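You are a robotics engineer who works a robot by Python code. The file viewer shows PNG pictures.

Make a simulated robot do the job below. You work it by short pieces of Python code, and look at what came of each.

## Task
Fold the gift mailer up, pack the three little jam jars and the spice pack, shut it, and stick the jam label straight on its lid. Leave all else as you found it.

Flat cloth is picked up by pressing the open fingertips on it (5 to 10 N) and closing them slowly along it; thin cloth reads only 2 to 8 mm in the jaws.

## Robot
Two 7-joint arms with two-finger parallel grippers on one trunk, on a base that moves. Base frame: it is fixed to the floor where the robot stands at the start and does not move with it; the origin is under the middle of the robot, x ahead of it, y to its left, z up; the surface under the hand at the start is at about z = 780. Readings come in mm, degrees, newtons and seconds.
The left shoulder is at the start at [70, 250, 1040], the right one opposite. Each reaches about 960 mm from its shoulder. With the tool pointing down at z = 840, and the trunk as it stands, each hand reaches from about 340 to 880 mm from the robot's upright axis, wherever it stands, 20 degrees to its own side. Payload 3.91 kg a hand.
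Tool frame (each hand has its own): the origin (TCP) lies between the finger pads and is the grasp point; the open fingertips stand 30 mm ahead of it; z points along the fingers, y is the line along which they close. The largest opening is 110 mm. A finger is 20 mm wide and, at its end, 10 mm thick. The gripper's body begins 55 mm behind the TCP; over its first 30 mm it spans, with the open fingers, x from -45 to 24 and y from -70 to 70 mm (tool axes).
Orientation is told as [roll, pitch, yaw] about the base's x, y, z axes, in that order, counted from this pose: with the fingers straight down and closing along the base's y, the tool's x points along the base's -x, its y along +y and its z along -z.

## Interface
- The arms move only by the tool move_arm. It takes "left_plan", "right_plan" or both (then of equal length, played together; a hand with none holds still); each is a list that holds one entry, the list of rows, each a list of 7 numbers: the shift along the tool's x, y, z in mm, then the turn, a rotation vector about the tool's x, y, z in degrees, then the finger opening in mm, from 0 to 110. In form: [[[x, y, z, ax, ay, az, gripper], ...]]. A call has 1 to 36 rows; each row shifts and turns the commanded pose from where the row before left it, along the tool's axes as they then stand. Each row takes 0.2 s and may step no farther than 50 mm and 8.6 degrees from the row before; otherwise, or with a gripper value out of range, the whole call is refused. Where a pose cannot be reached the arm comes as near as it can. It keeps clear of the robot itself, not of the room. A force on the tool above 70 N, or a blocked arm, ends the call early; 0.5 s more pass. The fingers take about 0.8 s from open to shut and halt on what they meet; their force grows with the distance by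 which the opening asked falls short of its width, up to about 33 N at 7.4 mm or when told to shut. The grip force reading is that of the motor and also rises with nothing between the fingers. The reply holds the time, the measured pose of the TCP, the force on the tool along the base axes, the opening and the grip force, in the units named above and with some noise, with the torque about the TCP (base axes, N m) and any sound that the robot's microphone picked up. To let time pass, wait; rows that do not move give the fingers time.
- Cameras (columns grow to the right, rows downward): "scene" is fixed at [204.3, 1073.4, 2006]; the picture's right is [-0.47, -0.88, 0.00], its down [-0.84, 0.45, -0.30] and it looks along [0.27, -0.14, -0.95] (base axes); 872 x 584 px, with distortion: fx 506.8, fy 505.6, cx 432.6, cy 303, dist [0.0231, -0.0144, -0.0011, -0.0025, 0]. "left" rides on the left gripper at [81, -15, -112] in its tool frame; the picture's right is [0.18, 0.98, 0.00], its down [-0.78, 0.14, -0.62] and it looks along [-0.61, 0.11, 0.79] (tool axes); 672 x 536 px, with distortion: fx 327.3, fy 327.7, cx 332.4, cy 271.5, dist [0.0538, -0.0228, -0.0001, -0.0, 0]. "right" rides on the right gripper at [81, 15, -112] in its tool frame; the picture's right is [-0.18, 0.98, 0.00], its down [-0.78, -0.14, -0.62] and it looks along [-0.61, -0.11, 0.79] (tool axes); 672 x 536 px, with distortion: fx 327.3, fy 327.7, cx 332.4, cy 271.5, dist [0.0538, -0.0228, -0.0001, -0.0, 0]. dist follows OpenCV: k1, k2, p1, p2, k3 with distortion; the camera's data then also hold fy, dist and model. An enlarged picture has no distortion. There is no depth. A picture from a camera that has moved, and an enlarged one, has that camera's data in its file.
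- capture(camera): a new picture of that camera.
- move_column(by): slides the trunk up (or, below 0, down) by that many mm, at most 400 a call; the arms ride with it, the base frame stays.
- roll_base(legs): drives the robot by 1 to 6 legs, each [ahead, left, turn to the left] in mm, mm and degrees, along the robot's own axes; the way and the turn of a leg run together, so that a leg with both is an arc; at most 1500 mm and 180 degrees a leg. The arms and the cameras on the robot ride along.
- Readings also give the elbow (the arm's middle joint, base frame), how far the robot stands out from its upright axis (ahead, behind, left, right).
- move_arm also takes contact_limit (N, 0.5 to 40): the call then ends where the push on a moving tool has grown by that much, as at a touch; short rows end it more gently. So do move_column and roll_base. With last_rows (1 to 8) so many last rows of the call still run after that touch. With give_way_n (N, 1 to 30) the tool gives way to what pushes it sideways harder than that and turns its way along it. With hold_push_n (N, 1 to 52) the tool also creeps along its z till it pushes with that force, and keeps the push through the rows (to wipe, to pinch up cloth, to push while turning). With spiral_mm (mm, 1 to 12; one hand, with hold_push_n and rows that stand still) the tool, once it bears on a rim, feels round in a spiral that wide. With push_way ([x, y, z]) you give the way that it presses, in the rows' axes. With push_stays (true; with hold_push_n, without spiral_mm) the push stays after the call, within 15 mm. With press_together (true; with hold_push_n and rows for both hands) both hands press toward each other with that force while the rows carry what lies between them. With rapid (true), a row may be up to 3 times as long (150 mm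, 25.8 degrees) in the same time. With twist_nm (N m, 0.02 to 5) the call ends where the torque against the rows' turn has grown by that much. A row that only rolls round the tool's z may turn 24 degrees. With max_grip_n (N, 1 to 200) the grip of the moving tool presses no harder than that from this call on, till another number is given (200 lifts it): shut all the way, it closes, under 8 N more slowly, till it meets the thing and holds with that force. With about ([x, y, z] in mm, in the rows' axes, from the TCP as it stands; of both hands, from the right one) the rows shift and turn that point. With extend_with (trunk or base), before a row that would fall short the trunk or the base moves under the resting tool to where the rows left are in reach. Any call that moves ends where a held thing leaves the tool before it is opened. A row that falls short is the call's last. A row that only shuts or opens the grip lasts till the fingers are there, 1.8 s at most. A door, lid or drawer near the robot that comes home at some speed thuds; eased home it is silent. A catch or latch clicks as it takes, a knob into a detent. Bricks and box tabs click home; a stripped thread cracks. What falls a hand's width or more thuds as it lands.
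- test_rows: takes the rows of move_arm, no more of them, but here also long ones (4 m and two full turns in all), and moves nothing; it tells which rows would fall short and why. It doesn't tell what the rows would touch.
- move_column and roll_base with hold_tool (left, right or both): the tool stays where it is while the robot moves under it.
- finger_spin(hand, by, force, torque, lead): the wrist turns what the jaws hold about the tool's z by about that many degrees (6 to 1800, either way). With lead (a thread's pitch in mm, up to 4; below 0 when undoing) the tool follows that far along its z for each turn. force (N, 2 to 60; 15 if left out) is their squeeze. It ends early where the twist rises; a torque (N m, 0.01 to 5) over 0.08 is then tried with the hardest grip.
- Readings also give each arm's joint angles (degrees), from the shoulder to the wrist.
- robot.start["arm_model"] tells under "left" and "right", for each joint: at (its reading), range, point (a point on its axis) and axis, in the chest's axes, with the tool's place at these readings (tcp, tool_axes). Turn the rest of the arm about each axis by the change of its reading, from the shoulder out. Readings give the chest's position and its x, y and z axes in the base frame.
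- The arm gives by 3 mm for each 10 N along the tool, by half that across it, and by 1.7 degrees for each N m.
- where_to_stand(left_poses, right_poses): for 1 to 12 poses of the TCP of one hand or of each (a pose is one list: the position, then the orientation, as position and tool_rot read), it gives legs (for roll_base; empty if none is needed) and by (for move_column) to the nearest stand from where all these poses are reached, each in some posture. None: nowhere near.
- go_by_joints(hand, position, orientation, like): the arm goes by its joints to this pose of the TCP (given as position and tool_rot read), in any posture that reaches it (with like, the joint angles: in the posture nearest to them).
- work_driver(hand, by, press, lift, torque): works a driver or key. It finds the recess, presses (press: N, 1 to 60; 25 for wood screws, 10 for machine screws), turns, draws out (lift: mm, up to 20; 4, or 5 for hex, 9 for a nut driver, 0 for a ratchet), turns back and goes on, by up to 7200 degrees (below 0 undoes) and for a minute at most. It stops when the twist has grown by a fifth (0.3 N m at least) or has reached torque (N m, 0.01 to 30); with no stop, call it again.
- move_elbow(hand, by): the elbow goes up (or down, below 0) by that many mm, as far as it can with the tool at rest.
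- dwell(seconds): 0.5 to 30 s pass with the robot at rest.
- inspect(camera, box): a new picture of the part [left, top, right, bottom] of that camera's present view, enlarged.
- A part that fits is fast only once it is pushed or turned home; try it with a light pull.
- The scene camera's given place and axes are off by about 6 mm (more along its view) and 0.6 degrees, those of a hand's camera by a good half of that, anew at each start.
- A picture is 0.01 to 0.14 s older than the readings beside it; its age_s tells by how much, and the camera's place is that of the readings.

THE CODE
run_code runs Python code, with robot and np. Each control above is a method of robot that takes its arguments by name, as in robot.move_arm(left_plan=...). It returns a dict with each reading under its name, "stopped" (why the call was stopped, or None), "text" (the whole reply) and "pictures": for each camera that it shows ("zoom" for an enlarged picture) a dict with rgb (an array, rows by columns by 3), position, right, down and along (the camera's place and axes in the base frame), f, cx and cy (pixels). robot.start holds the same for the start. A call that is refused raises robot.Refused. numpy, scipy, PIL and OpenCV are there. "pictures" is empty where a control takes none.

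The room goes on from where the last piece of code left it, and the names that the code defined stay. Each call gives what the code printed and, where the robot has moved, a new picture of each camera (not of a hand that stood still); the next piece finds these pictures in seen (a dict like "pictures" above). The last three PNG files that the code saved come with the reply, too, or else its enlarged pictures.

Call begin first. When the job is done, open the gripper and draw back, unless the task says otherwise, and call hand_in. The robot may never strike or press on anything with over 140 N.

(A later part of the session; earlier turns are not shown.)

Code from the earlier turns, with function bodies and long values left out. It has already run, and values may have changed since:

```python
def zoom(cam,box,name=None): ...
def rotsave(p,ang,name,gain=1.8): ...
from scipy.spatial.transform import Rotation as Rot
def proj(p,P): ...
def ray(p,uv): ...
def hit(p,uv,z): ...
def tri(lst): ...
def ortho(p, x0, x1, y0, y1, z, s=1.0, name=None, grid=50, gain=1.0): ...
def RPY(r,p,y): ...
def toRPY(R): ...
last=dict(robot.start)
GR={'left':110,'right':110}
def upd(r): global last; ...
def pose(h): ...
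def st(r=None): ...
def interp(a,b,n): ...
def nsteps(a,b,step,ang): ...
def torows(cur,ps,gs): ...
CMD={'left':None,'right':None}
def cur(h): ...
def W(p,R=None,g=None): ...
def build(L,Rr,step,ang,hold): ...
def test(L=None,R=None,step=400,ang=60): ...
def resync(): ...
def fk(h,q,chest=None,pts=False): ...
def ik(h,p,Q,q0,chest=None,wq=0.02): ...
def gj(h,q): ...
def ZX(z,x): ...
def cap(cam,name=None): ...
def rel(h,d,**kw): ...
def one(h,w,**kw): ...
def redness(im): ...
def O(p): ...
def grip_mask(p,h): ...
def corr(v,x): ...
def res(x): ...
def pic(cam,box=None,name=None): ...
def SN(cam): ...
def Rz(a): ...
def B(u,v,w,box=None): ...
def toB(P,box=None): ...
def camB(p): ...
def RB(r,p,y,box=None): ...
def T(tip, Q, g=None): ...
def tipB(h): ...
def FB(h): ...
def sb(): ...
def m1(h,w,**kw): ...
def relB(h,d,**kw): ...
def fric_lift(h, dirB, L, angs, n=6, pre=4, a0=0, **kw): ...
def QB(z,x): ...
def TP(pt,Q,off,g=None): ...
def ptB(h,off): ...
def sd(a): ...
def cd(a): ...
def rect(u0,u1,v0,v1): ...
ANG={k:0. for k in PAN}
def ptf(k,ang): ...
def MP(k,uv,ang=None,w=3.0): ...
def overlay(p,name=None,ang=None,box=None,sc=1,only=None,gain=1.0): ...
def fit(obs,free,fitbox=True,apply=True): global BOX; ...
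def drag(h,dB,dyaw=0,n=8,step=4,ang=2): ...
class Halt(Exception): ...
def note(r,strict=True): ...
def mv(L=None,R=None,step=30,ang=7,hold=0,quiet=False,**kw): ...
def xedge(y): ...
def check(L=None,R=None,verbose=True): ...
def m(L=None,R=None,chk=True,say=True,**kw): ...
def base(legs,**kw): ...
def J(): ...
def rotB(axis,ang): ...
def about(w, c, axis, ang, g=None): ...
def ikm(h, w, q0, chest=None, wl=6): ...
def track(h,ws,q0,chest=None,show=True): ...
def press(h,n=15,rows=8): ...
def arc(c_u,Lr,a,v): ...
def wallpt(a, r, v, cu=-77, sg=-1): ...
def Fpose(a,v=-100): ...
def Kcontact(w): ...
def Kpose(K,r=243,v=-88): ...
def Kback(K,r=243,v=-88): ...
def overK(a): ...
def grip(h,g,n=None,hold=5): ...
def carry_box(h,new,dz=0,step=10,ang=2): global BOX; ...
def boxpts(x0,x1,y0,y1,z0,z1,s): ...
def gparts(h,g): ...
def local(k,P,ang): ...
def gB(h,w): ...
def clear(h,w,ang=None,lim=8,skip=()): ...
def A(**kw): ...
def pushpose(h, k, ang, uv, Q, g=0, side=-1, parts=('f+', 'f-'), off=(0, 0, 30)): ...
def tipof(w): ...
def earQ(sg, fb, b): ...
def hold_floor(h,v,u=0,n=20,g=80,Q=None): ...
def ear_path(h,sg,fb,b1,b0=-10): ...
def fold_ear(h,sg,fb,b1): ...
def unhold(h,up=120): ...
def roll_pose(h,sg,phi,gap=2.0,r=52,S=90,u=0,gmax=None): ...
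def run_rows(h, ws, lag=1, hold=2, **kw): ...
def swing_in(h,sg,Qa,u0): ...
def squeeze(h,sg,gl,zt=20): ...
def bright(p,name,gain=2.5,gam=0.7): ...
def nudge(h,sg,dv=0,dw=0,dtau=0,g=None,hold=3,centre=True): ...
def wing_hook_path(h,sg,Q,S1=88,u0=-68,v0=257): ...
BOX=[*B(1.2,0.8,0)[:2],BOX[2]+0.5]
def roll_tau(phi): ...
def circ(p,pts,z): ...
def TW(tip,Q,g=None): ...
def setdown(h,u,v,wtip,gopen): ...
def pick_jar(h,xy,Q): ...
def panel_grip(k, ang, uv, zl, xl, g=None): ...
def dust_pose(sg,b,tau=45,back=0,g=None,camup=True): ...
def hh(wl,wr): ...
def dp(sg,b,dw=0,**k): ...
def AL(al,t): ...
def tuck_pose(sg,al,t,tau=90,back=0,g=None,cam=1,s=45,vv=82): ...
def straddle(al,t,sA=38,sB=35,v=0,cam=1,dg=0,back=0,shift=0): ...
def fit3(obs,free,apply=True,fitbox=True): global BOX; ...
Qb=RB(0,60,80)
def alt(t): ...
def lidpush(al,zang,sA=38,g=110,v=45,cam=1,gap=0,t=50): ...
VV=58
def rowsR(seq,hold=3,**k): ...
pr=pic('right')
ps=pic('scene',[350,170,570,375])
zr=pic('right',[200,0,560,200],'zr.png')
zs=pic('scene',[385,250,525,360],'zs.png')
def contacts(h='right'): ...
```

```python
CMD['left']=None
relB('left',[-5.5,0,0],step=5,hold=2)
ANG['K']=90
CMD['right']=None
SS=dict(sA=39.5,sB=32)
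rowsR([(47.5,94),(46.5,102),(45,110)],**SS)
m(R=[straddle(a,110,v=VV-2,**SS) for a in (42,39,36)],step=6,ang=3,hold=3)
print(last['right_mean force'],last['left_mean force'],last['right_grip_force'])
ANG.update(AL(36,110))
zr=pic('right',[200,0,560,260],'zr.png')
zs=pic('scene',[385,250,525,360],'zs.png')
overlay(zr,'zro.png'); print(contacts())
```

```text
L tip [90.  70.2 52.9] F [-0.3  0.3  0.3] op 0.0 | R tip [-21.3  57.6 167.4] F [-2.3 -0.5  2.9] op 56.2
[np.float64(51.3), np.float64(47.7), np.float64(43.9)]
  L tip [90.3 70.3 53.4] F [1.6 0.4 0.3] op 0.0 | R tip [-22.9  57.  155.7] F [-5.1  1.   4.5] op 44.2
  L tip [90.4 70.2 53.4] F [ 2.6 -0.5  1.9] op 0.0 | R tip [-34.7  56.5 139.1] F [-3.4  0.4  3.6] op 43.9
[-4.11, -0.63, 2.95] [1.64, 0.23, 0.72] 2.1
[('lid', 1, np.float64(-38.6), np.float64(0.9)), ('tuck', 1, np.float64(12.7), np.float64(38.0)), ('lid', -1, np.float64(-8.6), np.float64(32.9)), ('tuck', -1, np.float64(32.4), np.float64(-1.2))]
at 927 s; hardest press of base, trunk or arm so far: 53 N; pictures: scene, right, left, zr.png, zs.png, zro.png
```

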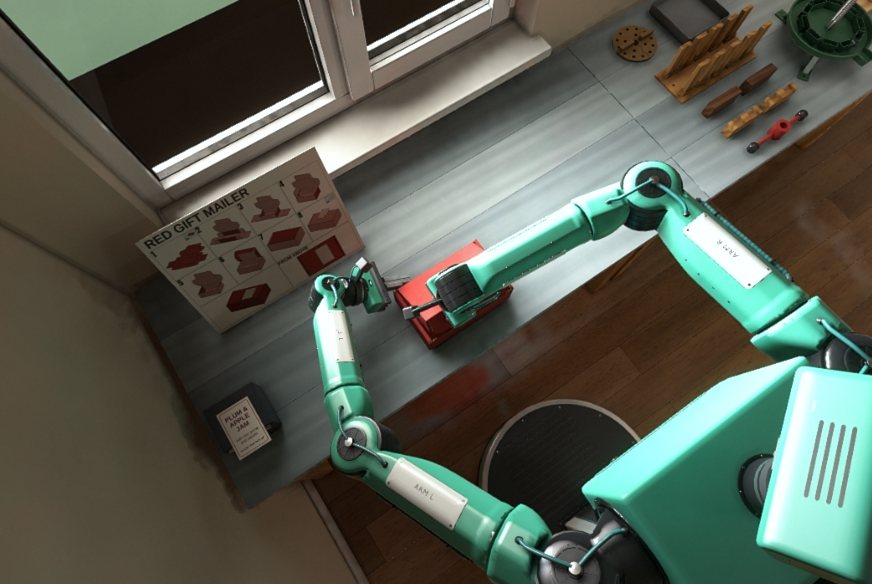

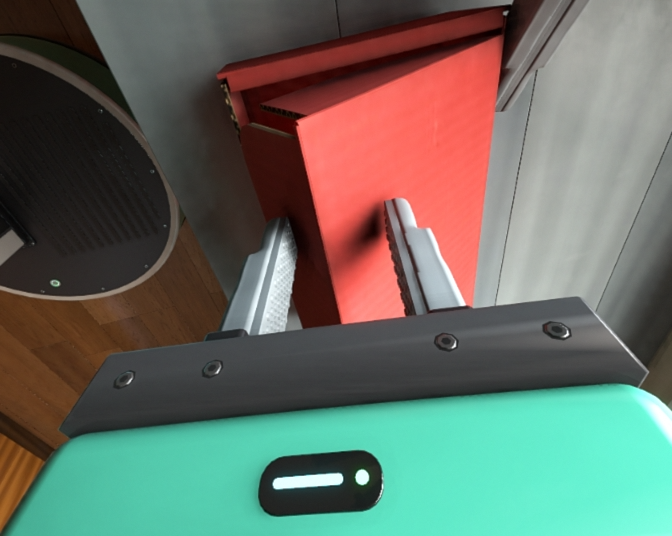

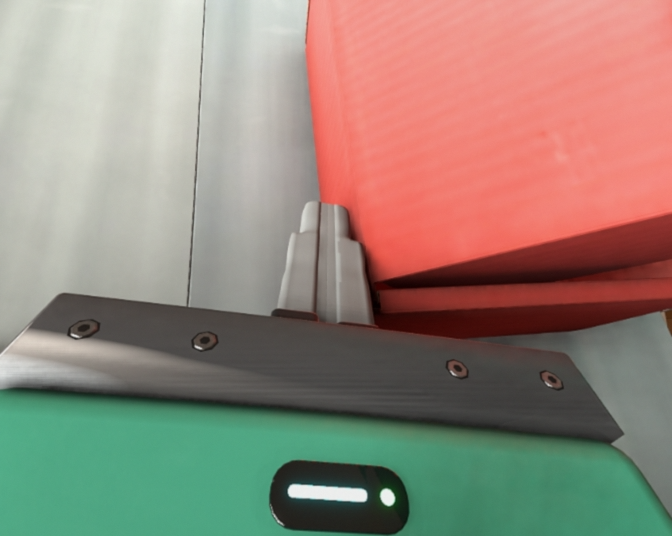

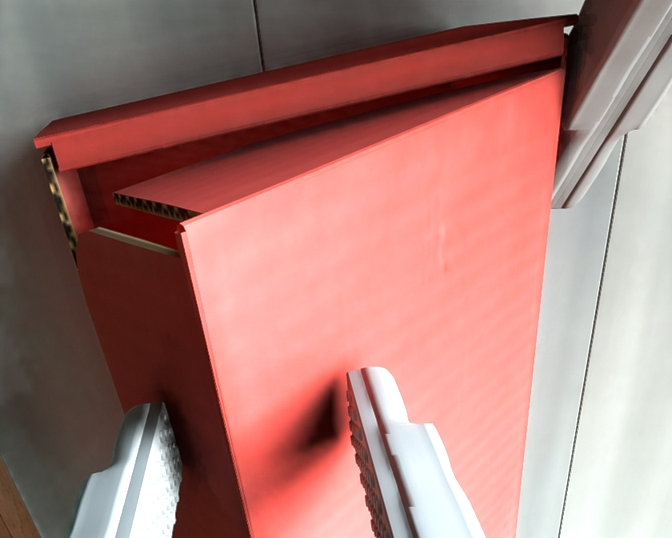

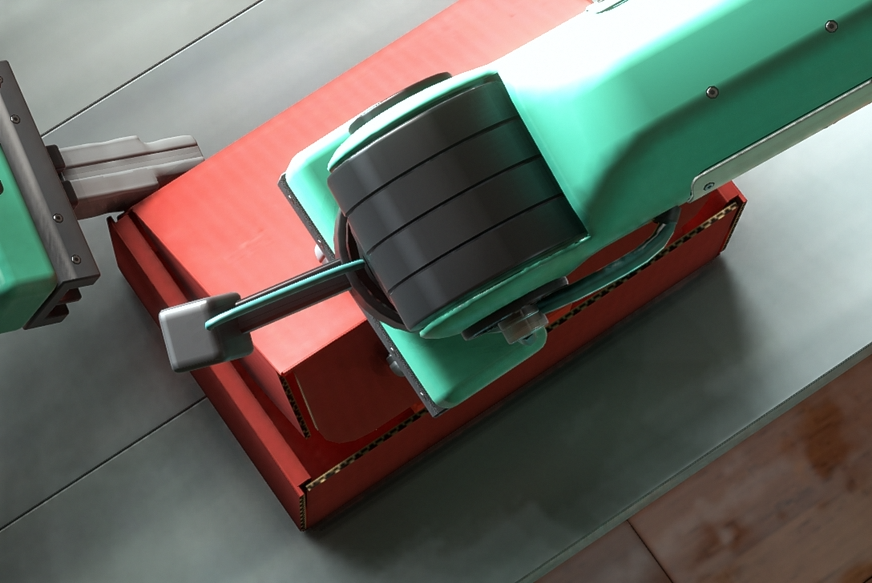

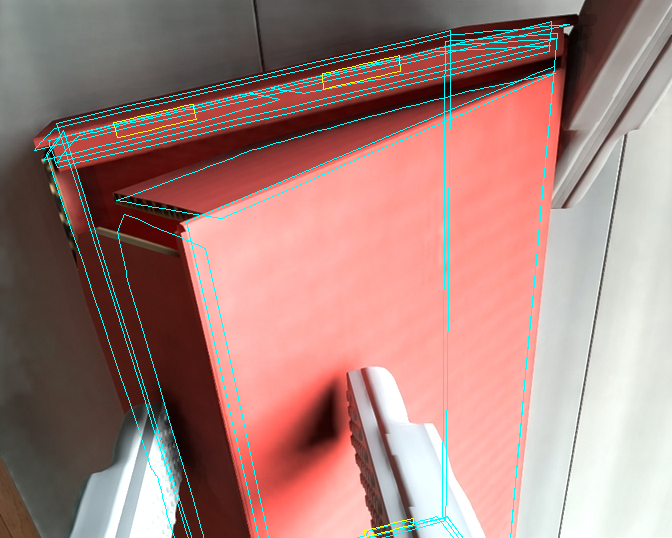

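```python
fit3([(zr,'Sl',(-78.5,198,0),(34,144)),(zr,'Sl',(78.5,198,0),(578,19)),(zr,'F',(-153,119,1.5),(46,156)),(zr,'lid',(303,111,0),(181,226)),(zr,'tuck',(355,106,1.5),(97,230)),(zr,'dl',(273,177.5,1.5),(114,198)),(zr,'lid',(152.5,111,0),(563,69)),
 (zs,'F',(-153,119,1.5),(306,488)),(zs,'F',(-153,-119,1.5),(740,203)),(zs,'lid',(303,111,0),(280,377)),(zs,'tuck',(355,106,1.5),(317,431)),(zs,'K',(152.5,119,1.5),(120,218)),(zs,'dl',(273,177.5,1.5),(307,437)),(zs,'floor',(-77,122,0),(302,531))],['K','F','lid','tuck','dl'])
overlay(zr,'zro.png'); overlay(zs,'zso.png',gain=1.5)
print('alpha',180-ANG['K']-ANG['lid'],contacts())
H_=MP('K',(152.5,0),w=1.5); print('tip',MP('tuck',(373,0),w=0),'r',np.linalg.norm(MP('tuck',(373,0),w=0)-H_),'wall',MP('F',(-153,0),w=3),np.linalg.norm(MP('F',(-153,0),w=3)-H_))
```

```text
box [537.1 836.    5.9] {'K': 90.8, 'F': 90.3, 'lid': 54.7, 'tuck': 104.5, 'dl': 93.0} res [1.7 1.3 0.9 0.9 2.3 1.1 0.7 1.1 0.7 2.9 1.4 0.7 1.7 0.7]
alpha 34.43008623552248 [('lid', 1, np.float64(-38.6), np.float64(-2.1)), ('tuck', 1, np.float64(6.2), np.float64(39.7)), ('lid', -1, np.float64(-7.7), np.float64(29.1)), ('tuck', -1, np.float64(28.6), np.float64(2.0))]
tip [-73.5   0.   96.8] r 150.65395329284655 wall [-75.1   0.   77.5] 151.0005705532054
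at 927 s; hardest press of base, trunk or arm so far: 53 N; pictures: zro.png, zso.png
```

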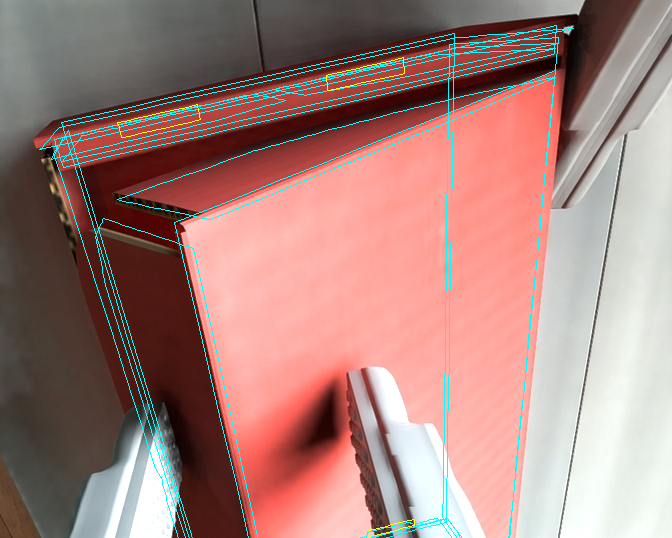

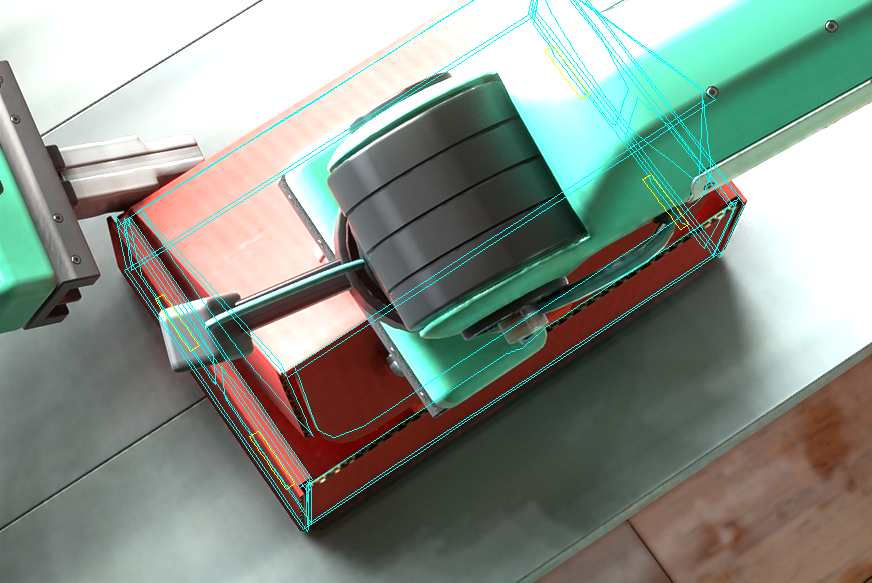

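```python
CMD['right']=None
p,Q=cur('right'); d=Q[:,1]*np.sign(Q[:,1]@Rz(BOX[2])[:,0])
m(R=[W(p+1.6*d,Q,40.4)],step=5,hold=3)
def swing(deg,n=4,g=None,**kw):
    p,Q=cur('right'); Hw=B(*H_); ws=[]
    for s in np.linspace(0,1,n+1)[1:]:
        R=rotB([0,1,0],-deg*s); ws.append(W(Hw+R@(p-Hw),R@Q,g))
    return m(R=ws,step=4,ang=2,hold=3,**kw)
swing(5,3)
print(last['right_mean force'],last['left_mean force'],last['right_grip_force'])
ANG.update(AL(29.5,109))
zr=pic('right',[200,0,560,260],'zr.png')
zs=pic('scene',[385,250,525,360],'zs.png')
overlay(zr,'zro.png'); print(contacts())
```

```text
L tip [89.1 71.5 53.5] F [2.7 0.  0.5] op 0.0 | R tip [-34.5  58.4 138.9] F [-4.7  0.3  3.7] op 40.7
  L tip [89.7 73.  53.3] F [2.4 0.5 0.6] op 0.0 | R tip [-38.3  56.5 128.6] F [-5.  -1.9  2.5] op 40.8
[-3.85, -2.15, 2.88] [2.45, 0.46, 0.66] 2.1
[('lid', 1, np.float64(-40.0), np.float64(-1.7)), ('tuck', 1, np.float64(10.0), np.float64(40.4)), ('lid', -1, np.float64(-11.3), np.float64(27.3)), ('tuck', -1, np.float64(28.1), np.float64(3.8))]
at 930 s; hardest press of base, trunk or arm so far: 53 N; pictures: scene, right, zr.png, zs.png, zro.png
```

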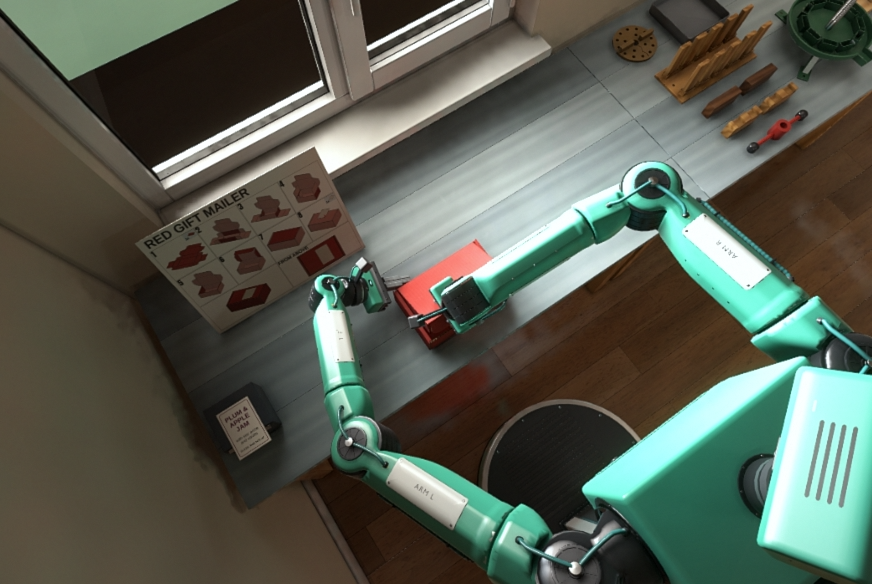

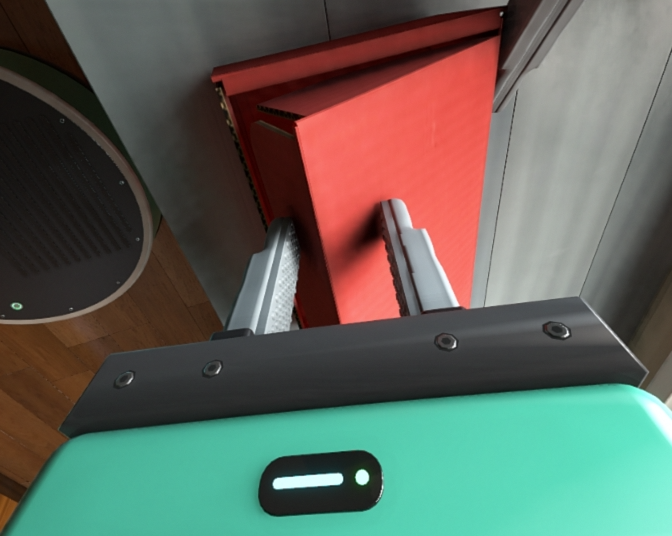

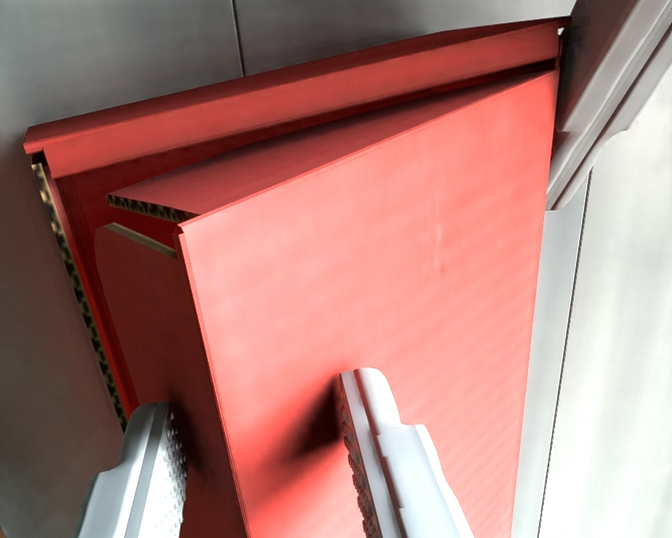

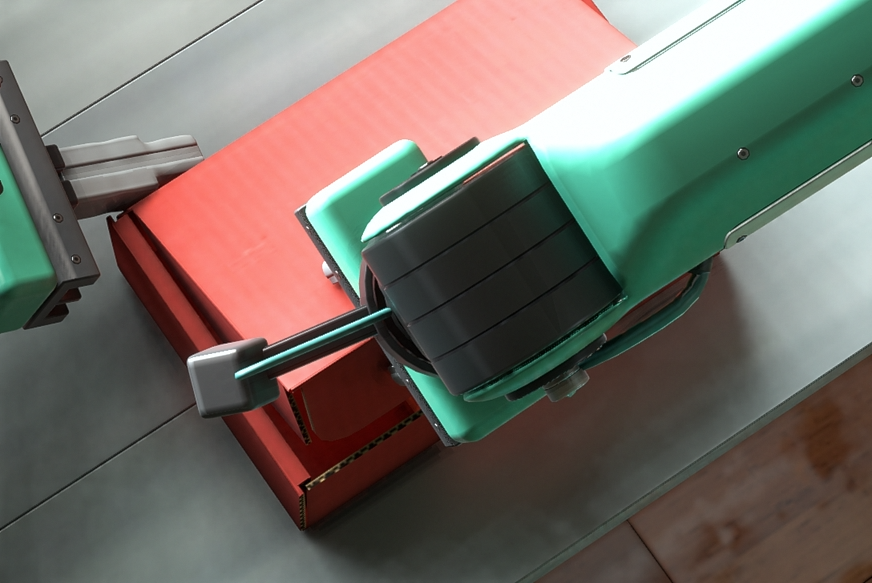

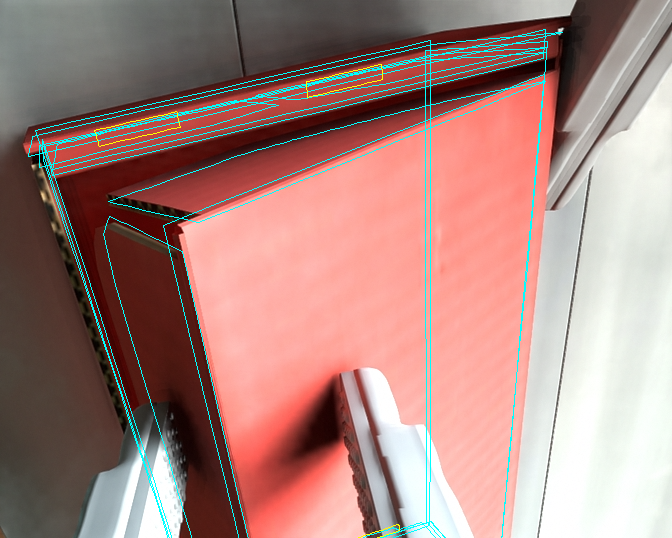

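```python
relB('right',[0,1.5,0],step=3,say=False)
swing(5,3)
print(last['right_mean force'],last['left_mean force'])
if np.linalg.norm(last['right_mean force'])<8: swing(6.5,3)
print(last['right_mean force'],last['left_mean force'],last['right_grip_force'])
ANG.update(AL(19,108))
zr=pic('right',[180,0,560,300],'zr.png')
zs=pic('scene',[385,250,525,360],'zs.png')
overlay(zr,'zro.png'); print(contacts(),clear('right',W(*pose('right'),40.5),lim=20))
```

```text
L tip [89.8 73.2 53.4] F [ 3.  -0.5  0.5] op 0.0 | R tip [-43.1  59.3 119.2] F [-3.7 -0.   2.3] op 40.4
[-4.24, -0.16, 2.47] [2.8, -0.29, 0.83]
  L tip [89.7 73.2 53.3] F [ 2.5 -1.   0.2] op 0.0 | R tip [-47.1  58.9 105.8] F [-2.5  0.1  2.4] op 40.9
[-2.9, -0.59, 1.82] [2.69, 0.65, 1.02] 2.1
[('lid', 1, np.float64(-38.9), np.float64(-0.5)), ('tuck', 1, np.float64(10.1), np.float64(39.1)), ('lid', -1, np.float64(-10.7), np.float64(29.1)), ('tuck', -1, np.float64(29.5), np.float64(3.1))] ['f+/lid 0', 'f-/F 15', 'f-/lid 11', 'f-/tuck 0']
at 934 s; hardest press of base, trunk or arm so far: 53 N; pictures: scene, right, zr.png, zs.png, zro.png
```

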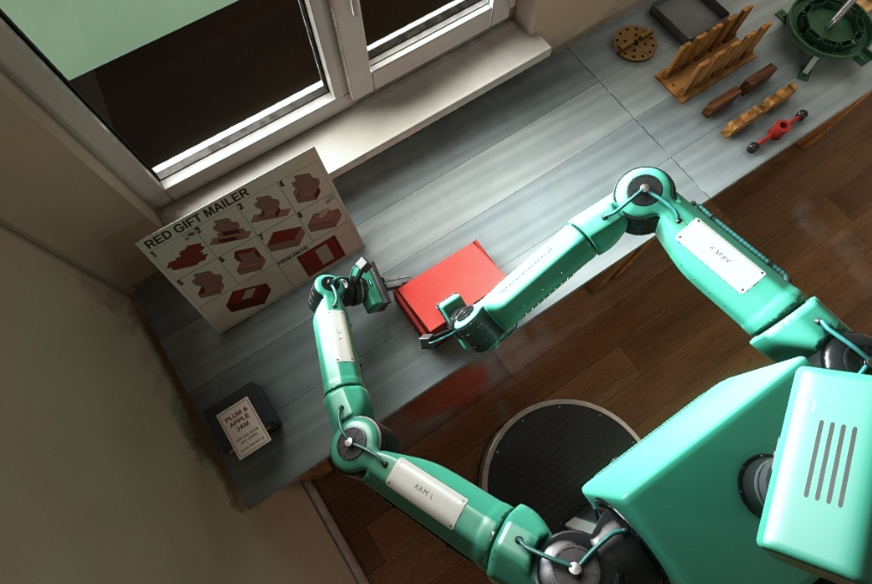

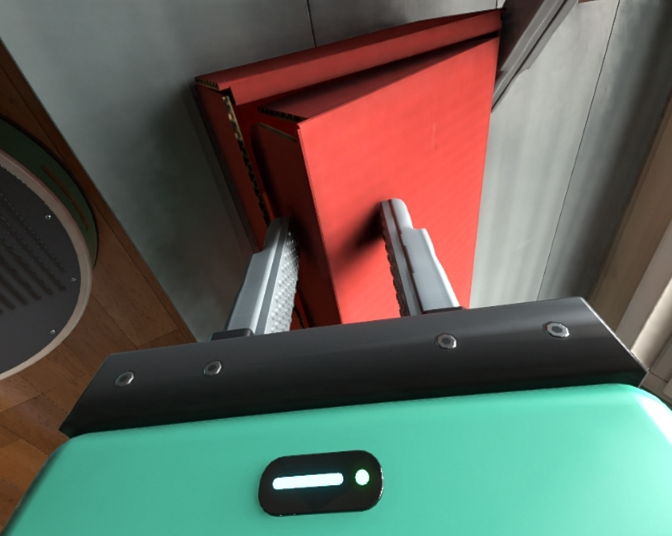

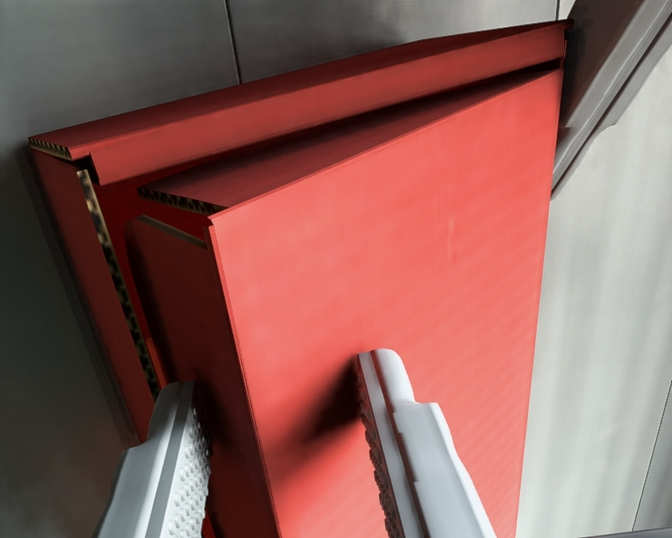

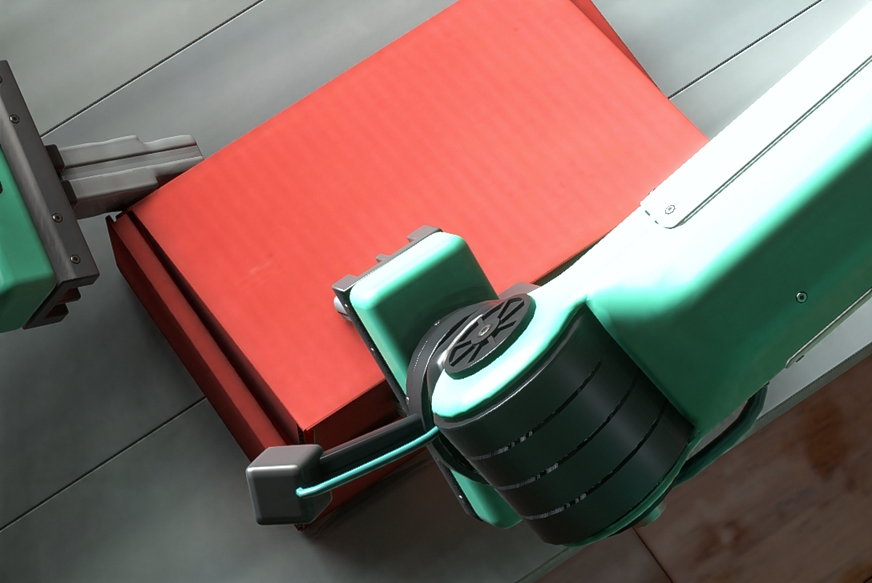

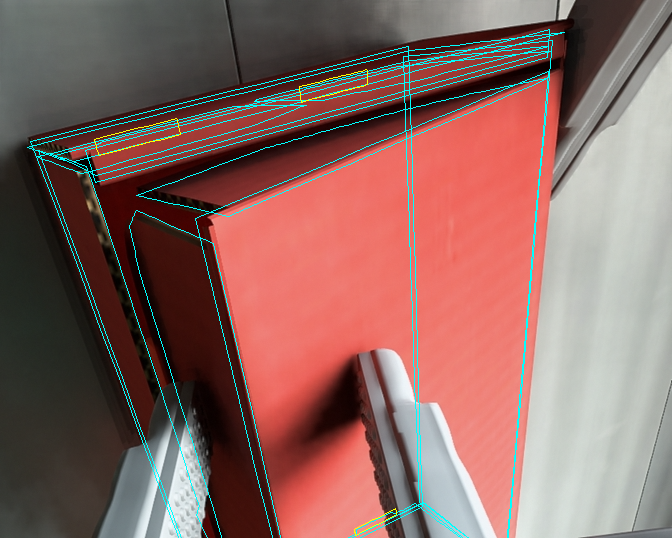

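```python
p,Q=cur('right'); d=Q[:,1]*np.sign(Q[:,1]@Rz(BOX[2])[:,0])
ws=[W(p-(g-40.4)/2*d,Q,g) for g in np.arange(44.4,78,4)]
m(R=ws,step=10,hold=3)
print(last['right_mean force'],last['left_mean force'])
zr=pic('right',[150,0,560,330],'zr0.png')
p,Q=cur('right'); g=GR['right']
At=toB(p+30*Q[:,2]+g/2*d); print('A',At)
def pushA(deg):
    R=Rot.from_rotvec([0,-np.radians(deg),0]).as_matrix(); a=H_+R@(At-H_)
    return W(p+Rz(BOX[2])@(a-At),Q)
m(R=[pushA(x) for x in (3,6,9,12)],step=4,hold=3,contact_limit=8)
print(last['right_mean force'],last['left_mean force'])
zr=pic('right',[150,0,560,330],'zr.png')
zs=pic('scene',[385,250,525,360],'zs.png')
```

```text
L tip [89.6 73.1 53.1] F [1.  1.2 0.9] op 0.0 | R tip [-60.8  58.4  96. ] F [1.9 1.4 1.7] op 77.0
[0.84, 0.14, 1.94] [1.57, 0.59, 1.31]
A [-29.6  58.6 114.8]
  L tip [89.6 73.1 53.1] F [ 1.8  0.3 -0.4] op 0.0 | R tip [-65.1  58.6  72.9] F [1.6 0.7 2.1] op 77.0
[0.78, 0.88, 1.59] [0.88, 0.45, 1.28]
at 939 s; hardest press of base, trunk or arm so far: 53 N; pictures: scene, right, zr0.png, zr.png, zs.png
```

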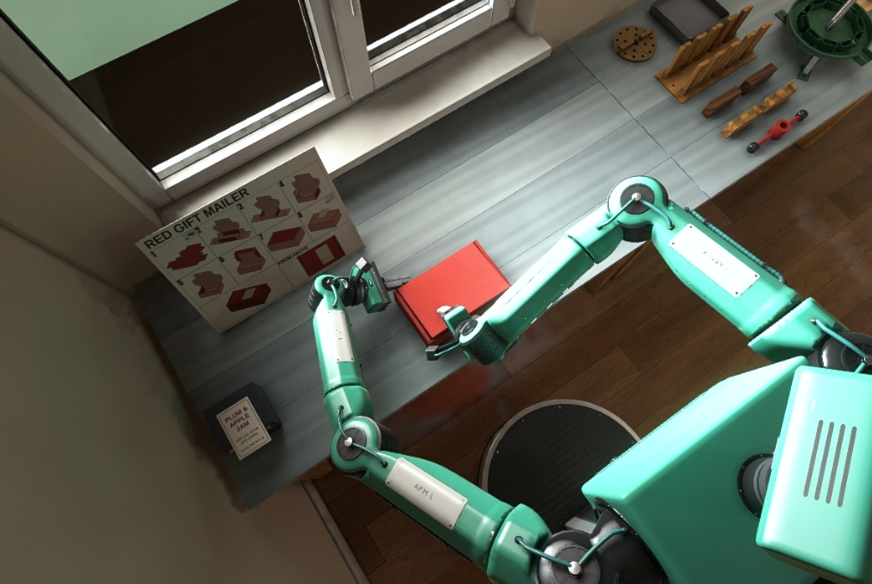

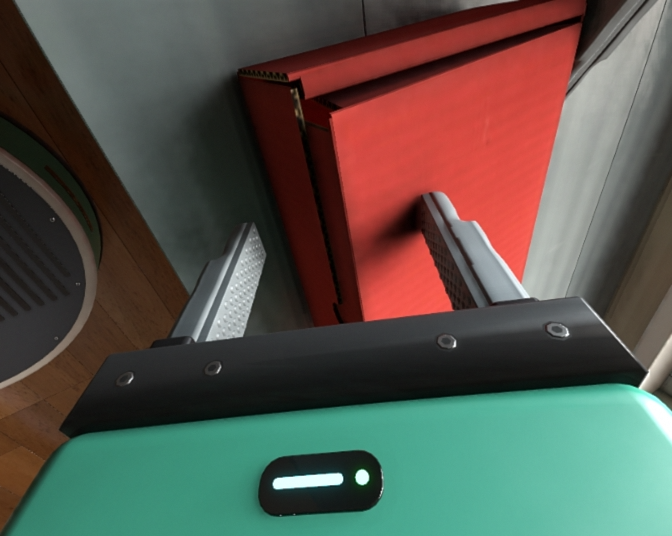

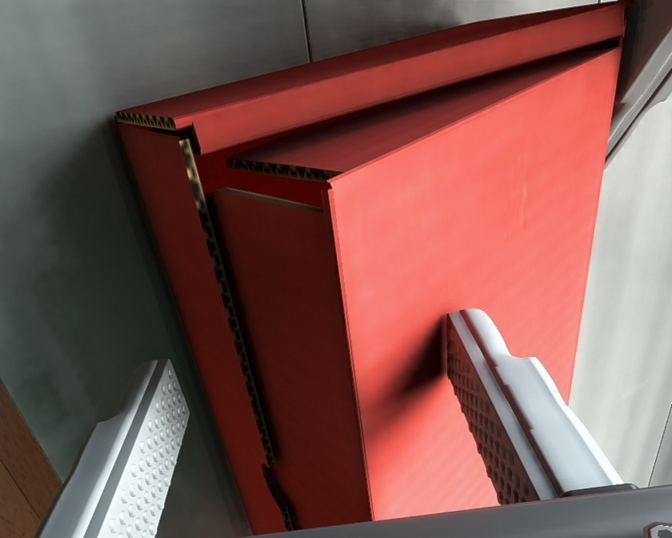

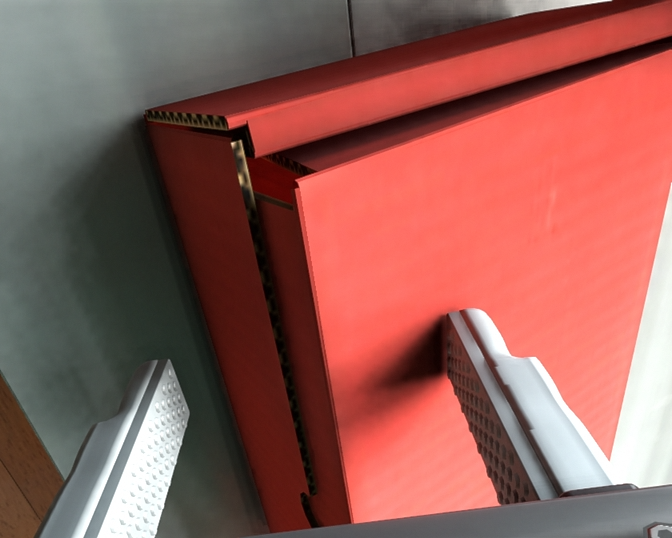

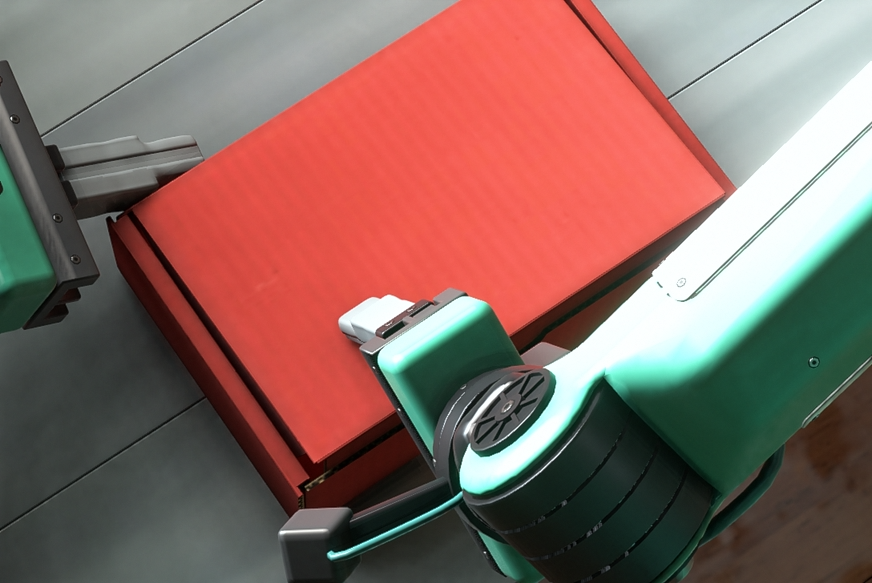

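```python
CMD['left']=None
relB('left',[7,0,0],step=5,hold=1)
r=m(R=[pushA(x) for x in (14,16,17.5,19)],step=2,hold=3,contact_limit=6)
print(r['text'][-300:]); print(last['right_mean force'],last['left_mean force'])
pp,QQ=pose('right'); print('A',toB(pp+30*QQ[:,2]+last['right_opening']/2*d))
zr=pic('right',[150,0,620,330],'zr.png')
zs=pic('scene',[385,235,525,360],'zs.png')
```

```text
L tip [98.1 73.1 52.6] F [ 0.8 -0.3 -0.6] op 0.0 | R tip [-65.4  58.6  72.8] F [1.1 0.7 0.9] op 76.9
  L tip [98.  73.  52.6] F [-0.3 -0.2 -0.3] op 0.0 | R tip [-65.9  58.4  58.4] F [-1.1 -0.8  1. ] op 76.7
k travel left (down, up): [-675.0, 265.0]
robot x, y, heading: [-65.6, 713.1, 5.8]
stands out: [793.0, 290.0, 477.0, 313.0]
chest position: [-60.8, 713.9, 1240.3]
chest axes: [[0.995, 0.0995, -0.0044], [-0.0995, 0.995, -0.0011], [0.0042, 0.0016, 1.0]]
hardest press of base, trunk or arm so far: 53 N
[-0.19, 0.94, 1.26] [-0.25, 0.06, -0.19]
A [-31.8  58.6  76. ]
at 943 s; hardest press of base, trunk or arm so far: 53 N; pictures: scene, right, left, zr.png, zs.png
```

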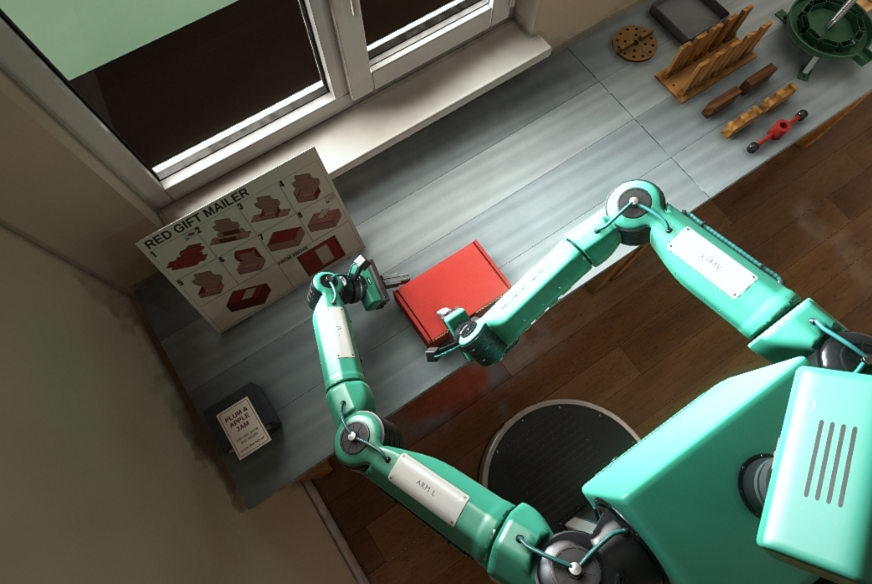

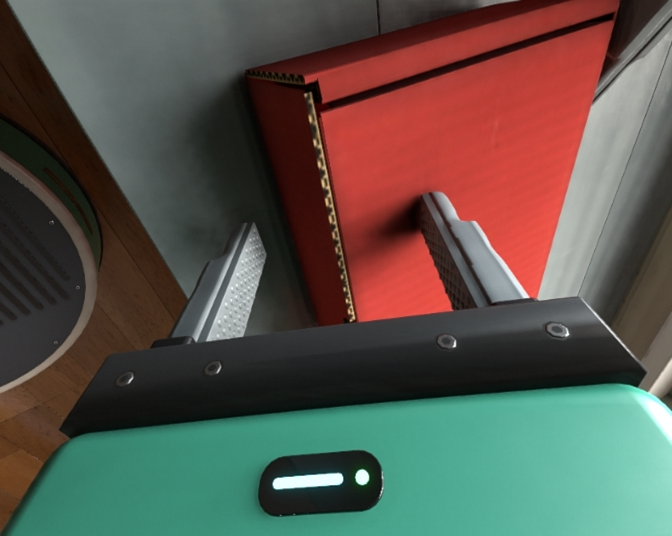

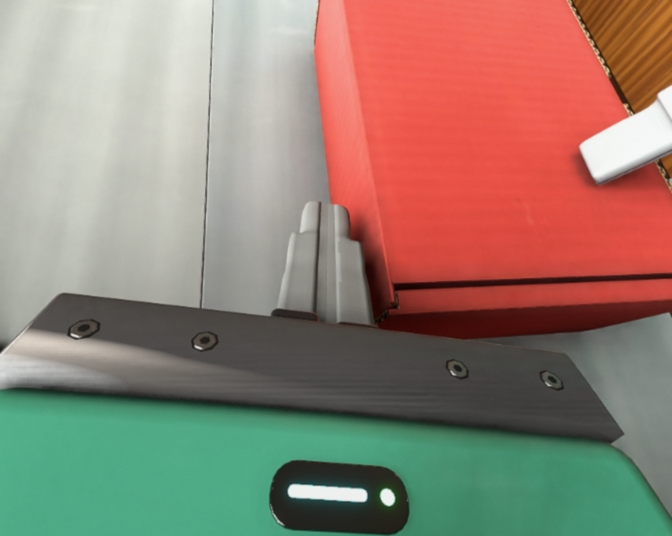

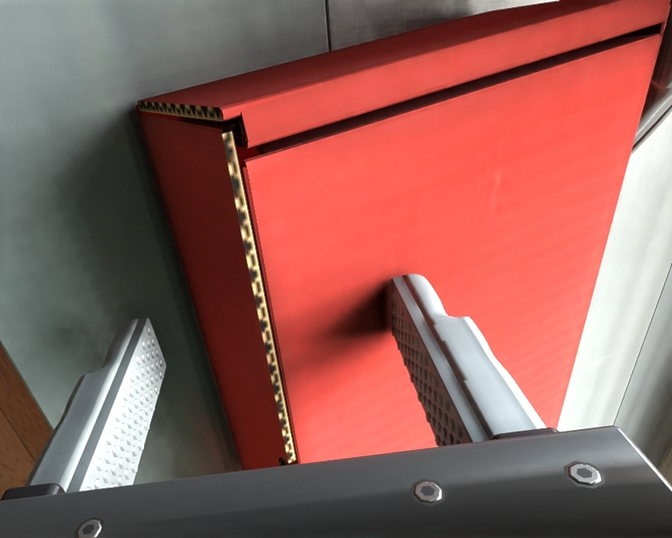

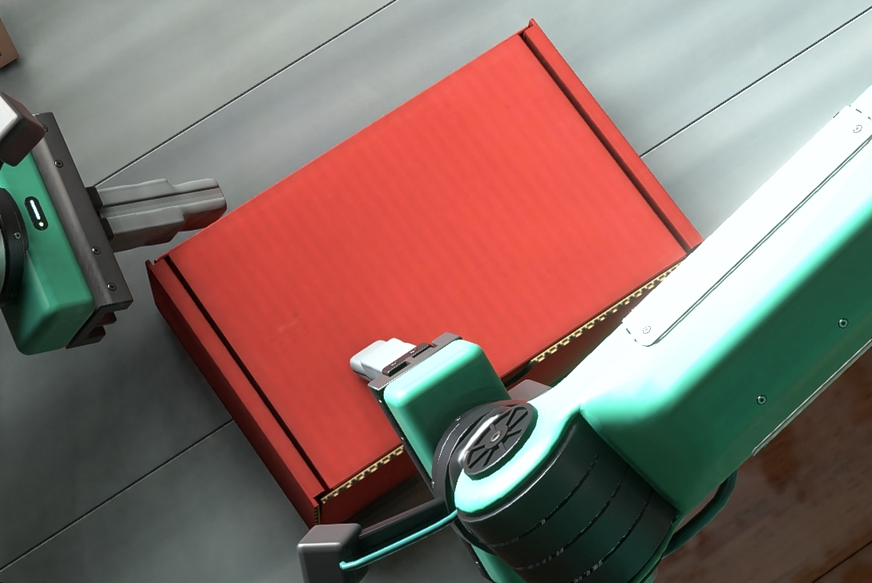

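```python
r=m(R=[pushA(x) for x in (19.7,20.4,21)],step=1,hold=3,contact_limit=4)
print(r['stopped'],last['right_mean force'], 'heard' in r['text'])
pp,QQ=pose('right'); print('A',toB(pp+30*QQ[:,2]+last['right_opening']/2*d))
CMD['right']=None
relB('right',[0,0,12],step=3,hold=3)
zr=pic('right',[150,0,620,330],'zr0.png')
relB('right',[0,0,60],step=15,hold=1)
CMD['left']=None
m(L=[T([108,100,70],Qb),T([105,170,130],Qb)],step=20,hold=1)
upd(robot.dwell(seconds=3))
zr=pic('right',name='zr.png')
zs=pic('scene',[385,235,525,360],'zs.png')
```

```text
L tip [98.  73.1 52.5] F [-0.1  0.8  0. ] op 0.0 | R tip [-64.8  59.3  55.1] F [ 0.1 -0.4  0.9] op 77.1
None [0.73, -0.68, 1.52] False
A [-30.5  59.4  72.8]
  L tip [98.  73.2 52.5] F [ 0.2 -0.2  0.4] op 0.0 | R tip [-66.6  57.9  66.7] F [ 0.4  0.3 -0.5] op 76.6
  L tip [98.1 73.1 52.4] F [ 0.2 -0.7 -0.2] op 0.0 | R tip [-65.8  58.  127.1] F [-0.1  0.5  0.3] op 76.6
  L tip [104.3 167.8 130.6] F [-0.3 -0.2  0.4] op 0.0 | R tip [-65.7  57.7 127.1] F [-0.1  0.1  0.6] op 76.6
at 953 s; hardest press of base, trunk or arm so far: 53 N; pictures: scene, right, left, zr0.png, zr.png, zs.png
```

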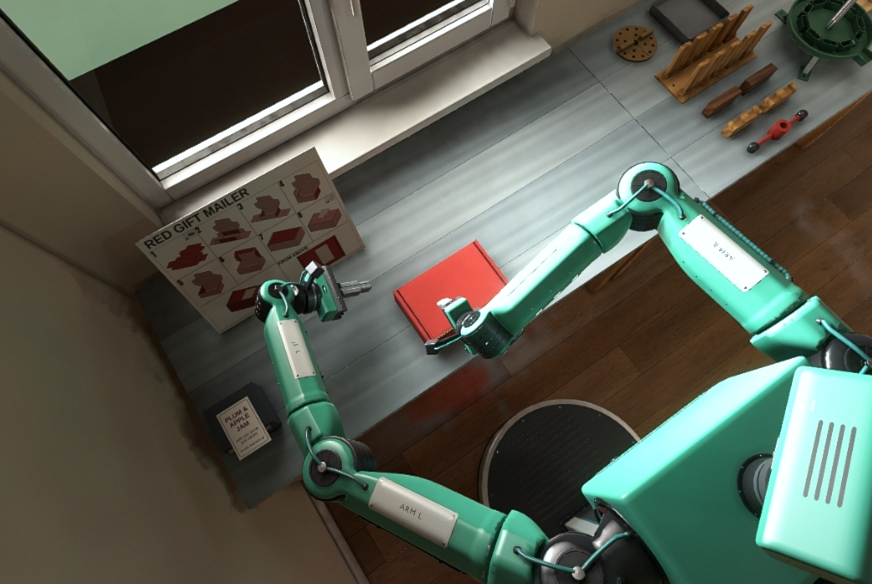

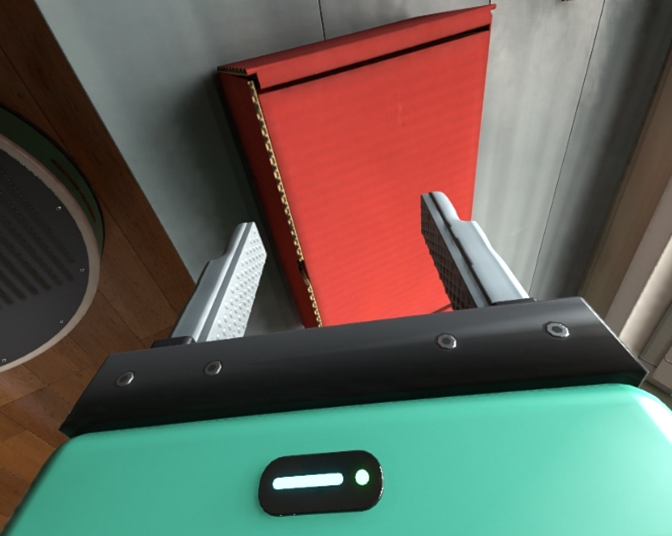

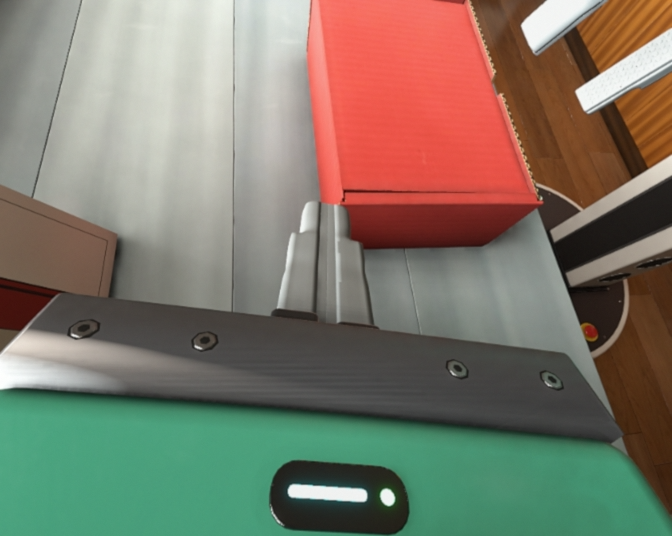

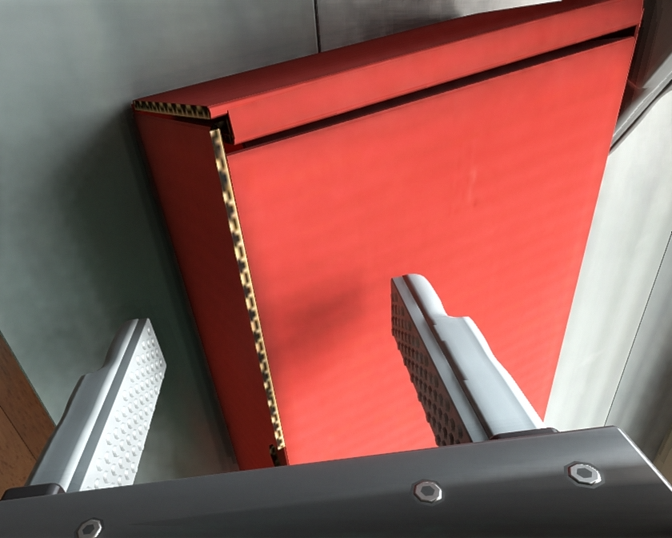

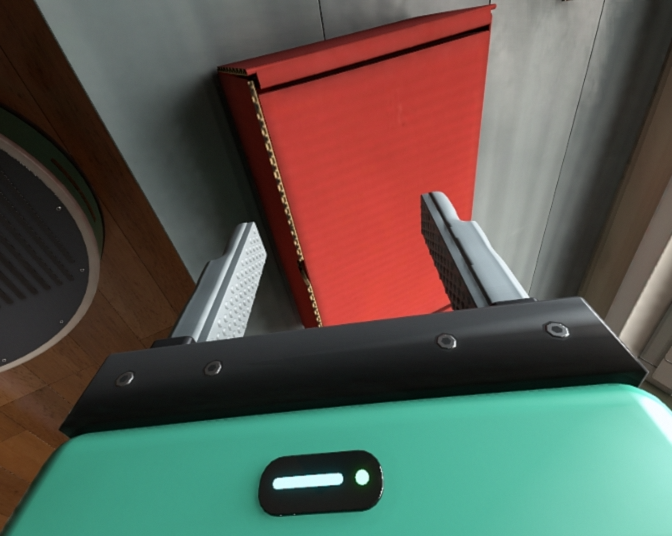

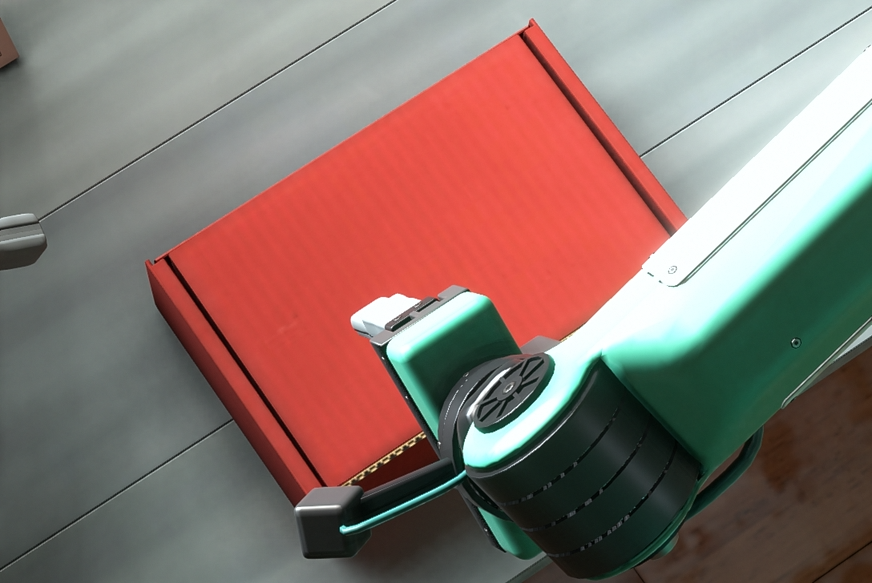

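```python
ANG['K']=90; ANG.update(AL(-1.3,90))
CMD['right']=None; CMD['left']=None
m(R=[T([-60,0,200],RB(0,0,-90),60),T([-60,-260,220],RB(0,0,-90),60)],L=[T([60,200,190],RB(0,40,90),40),T([-20,230,230],RB(0,0,90),40)],step=25,hold=2)
J()
zd=pic('scene',[190,370,310,470],'zd.png')
zb=pic('scene',[285,225,360,285],'zb.png')
zs=pic('scene',[385,235,525,360],'zs.png')
```

```text
L tip [-22.7 230.1 230.8] F [-0.3  0.6 -0.4] op 40.0 | R tip [ -59.  -258.6  219.2] F [ 0.8 -0.3 -0.1] op 59.5
L [93.7, 52.8, -96.4, 101.9, -88.7, 86.3, -40.7] [203.2, 1299.5, 1257.9] 
R [89.9, 44.9, -93.2, 108.6, -91.2, 86.8, -26.5] [352.2, 232.1, 1246.0] chest [-60.3, 712.1, 1242.7]
at 957 s; hardest press of base, trunk or arm so far: 53 N; pictures: scene, right, left, zd.png, zb.png, zs.png
```

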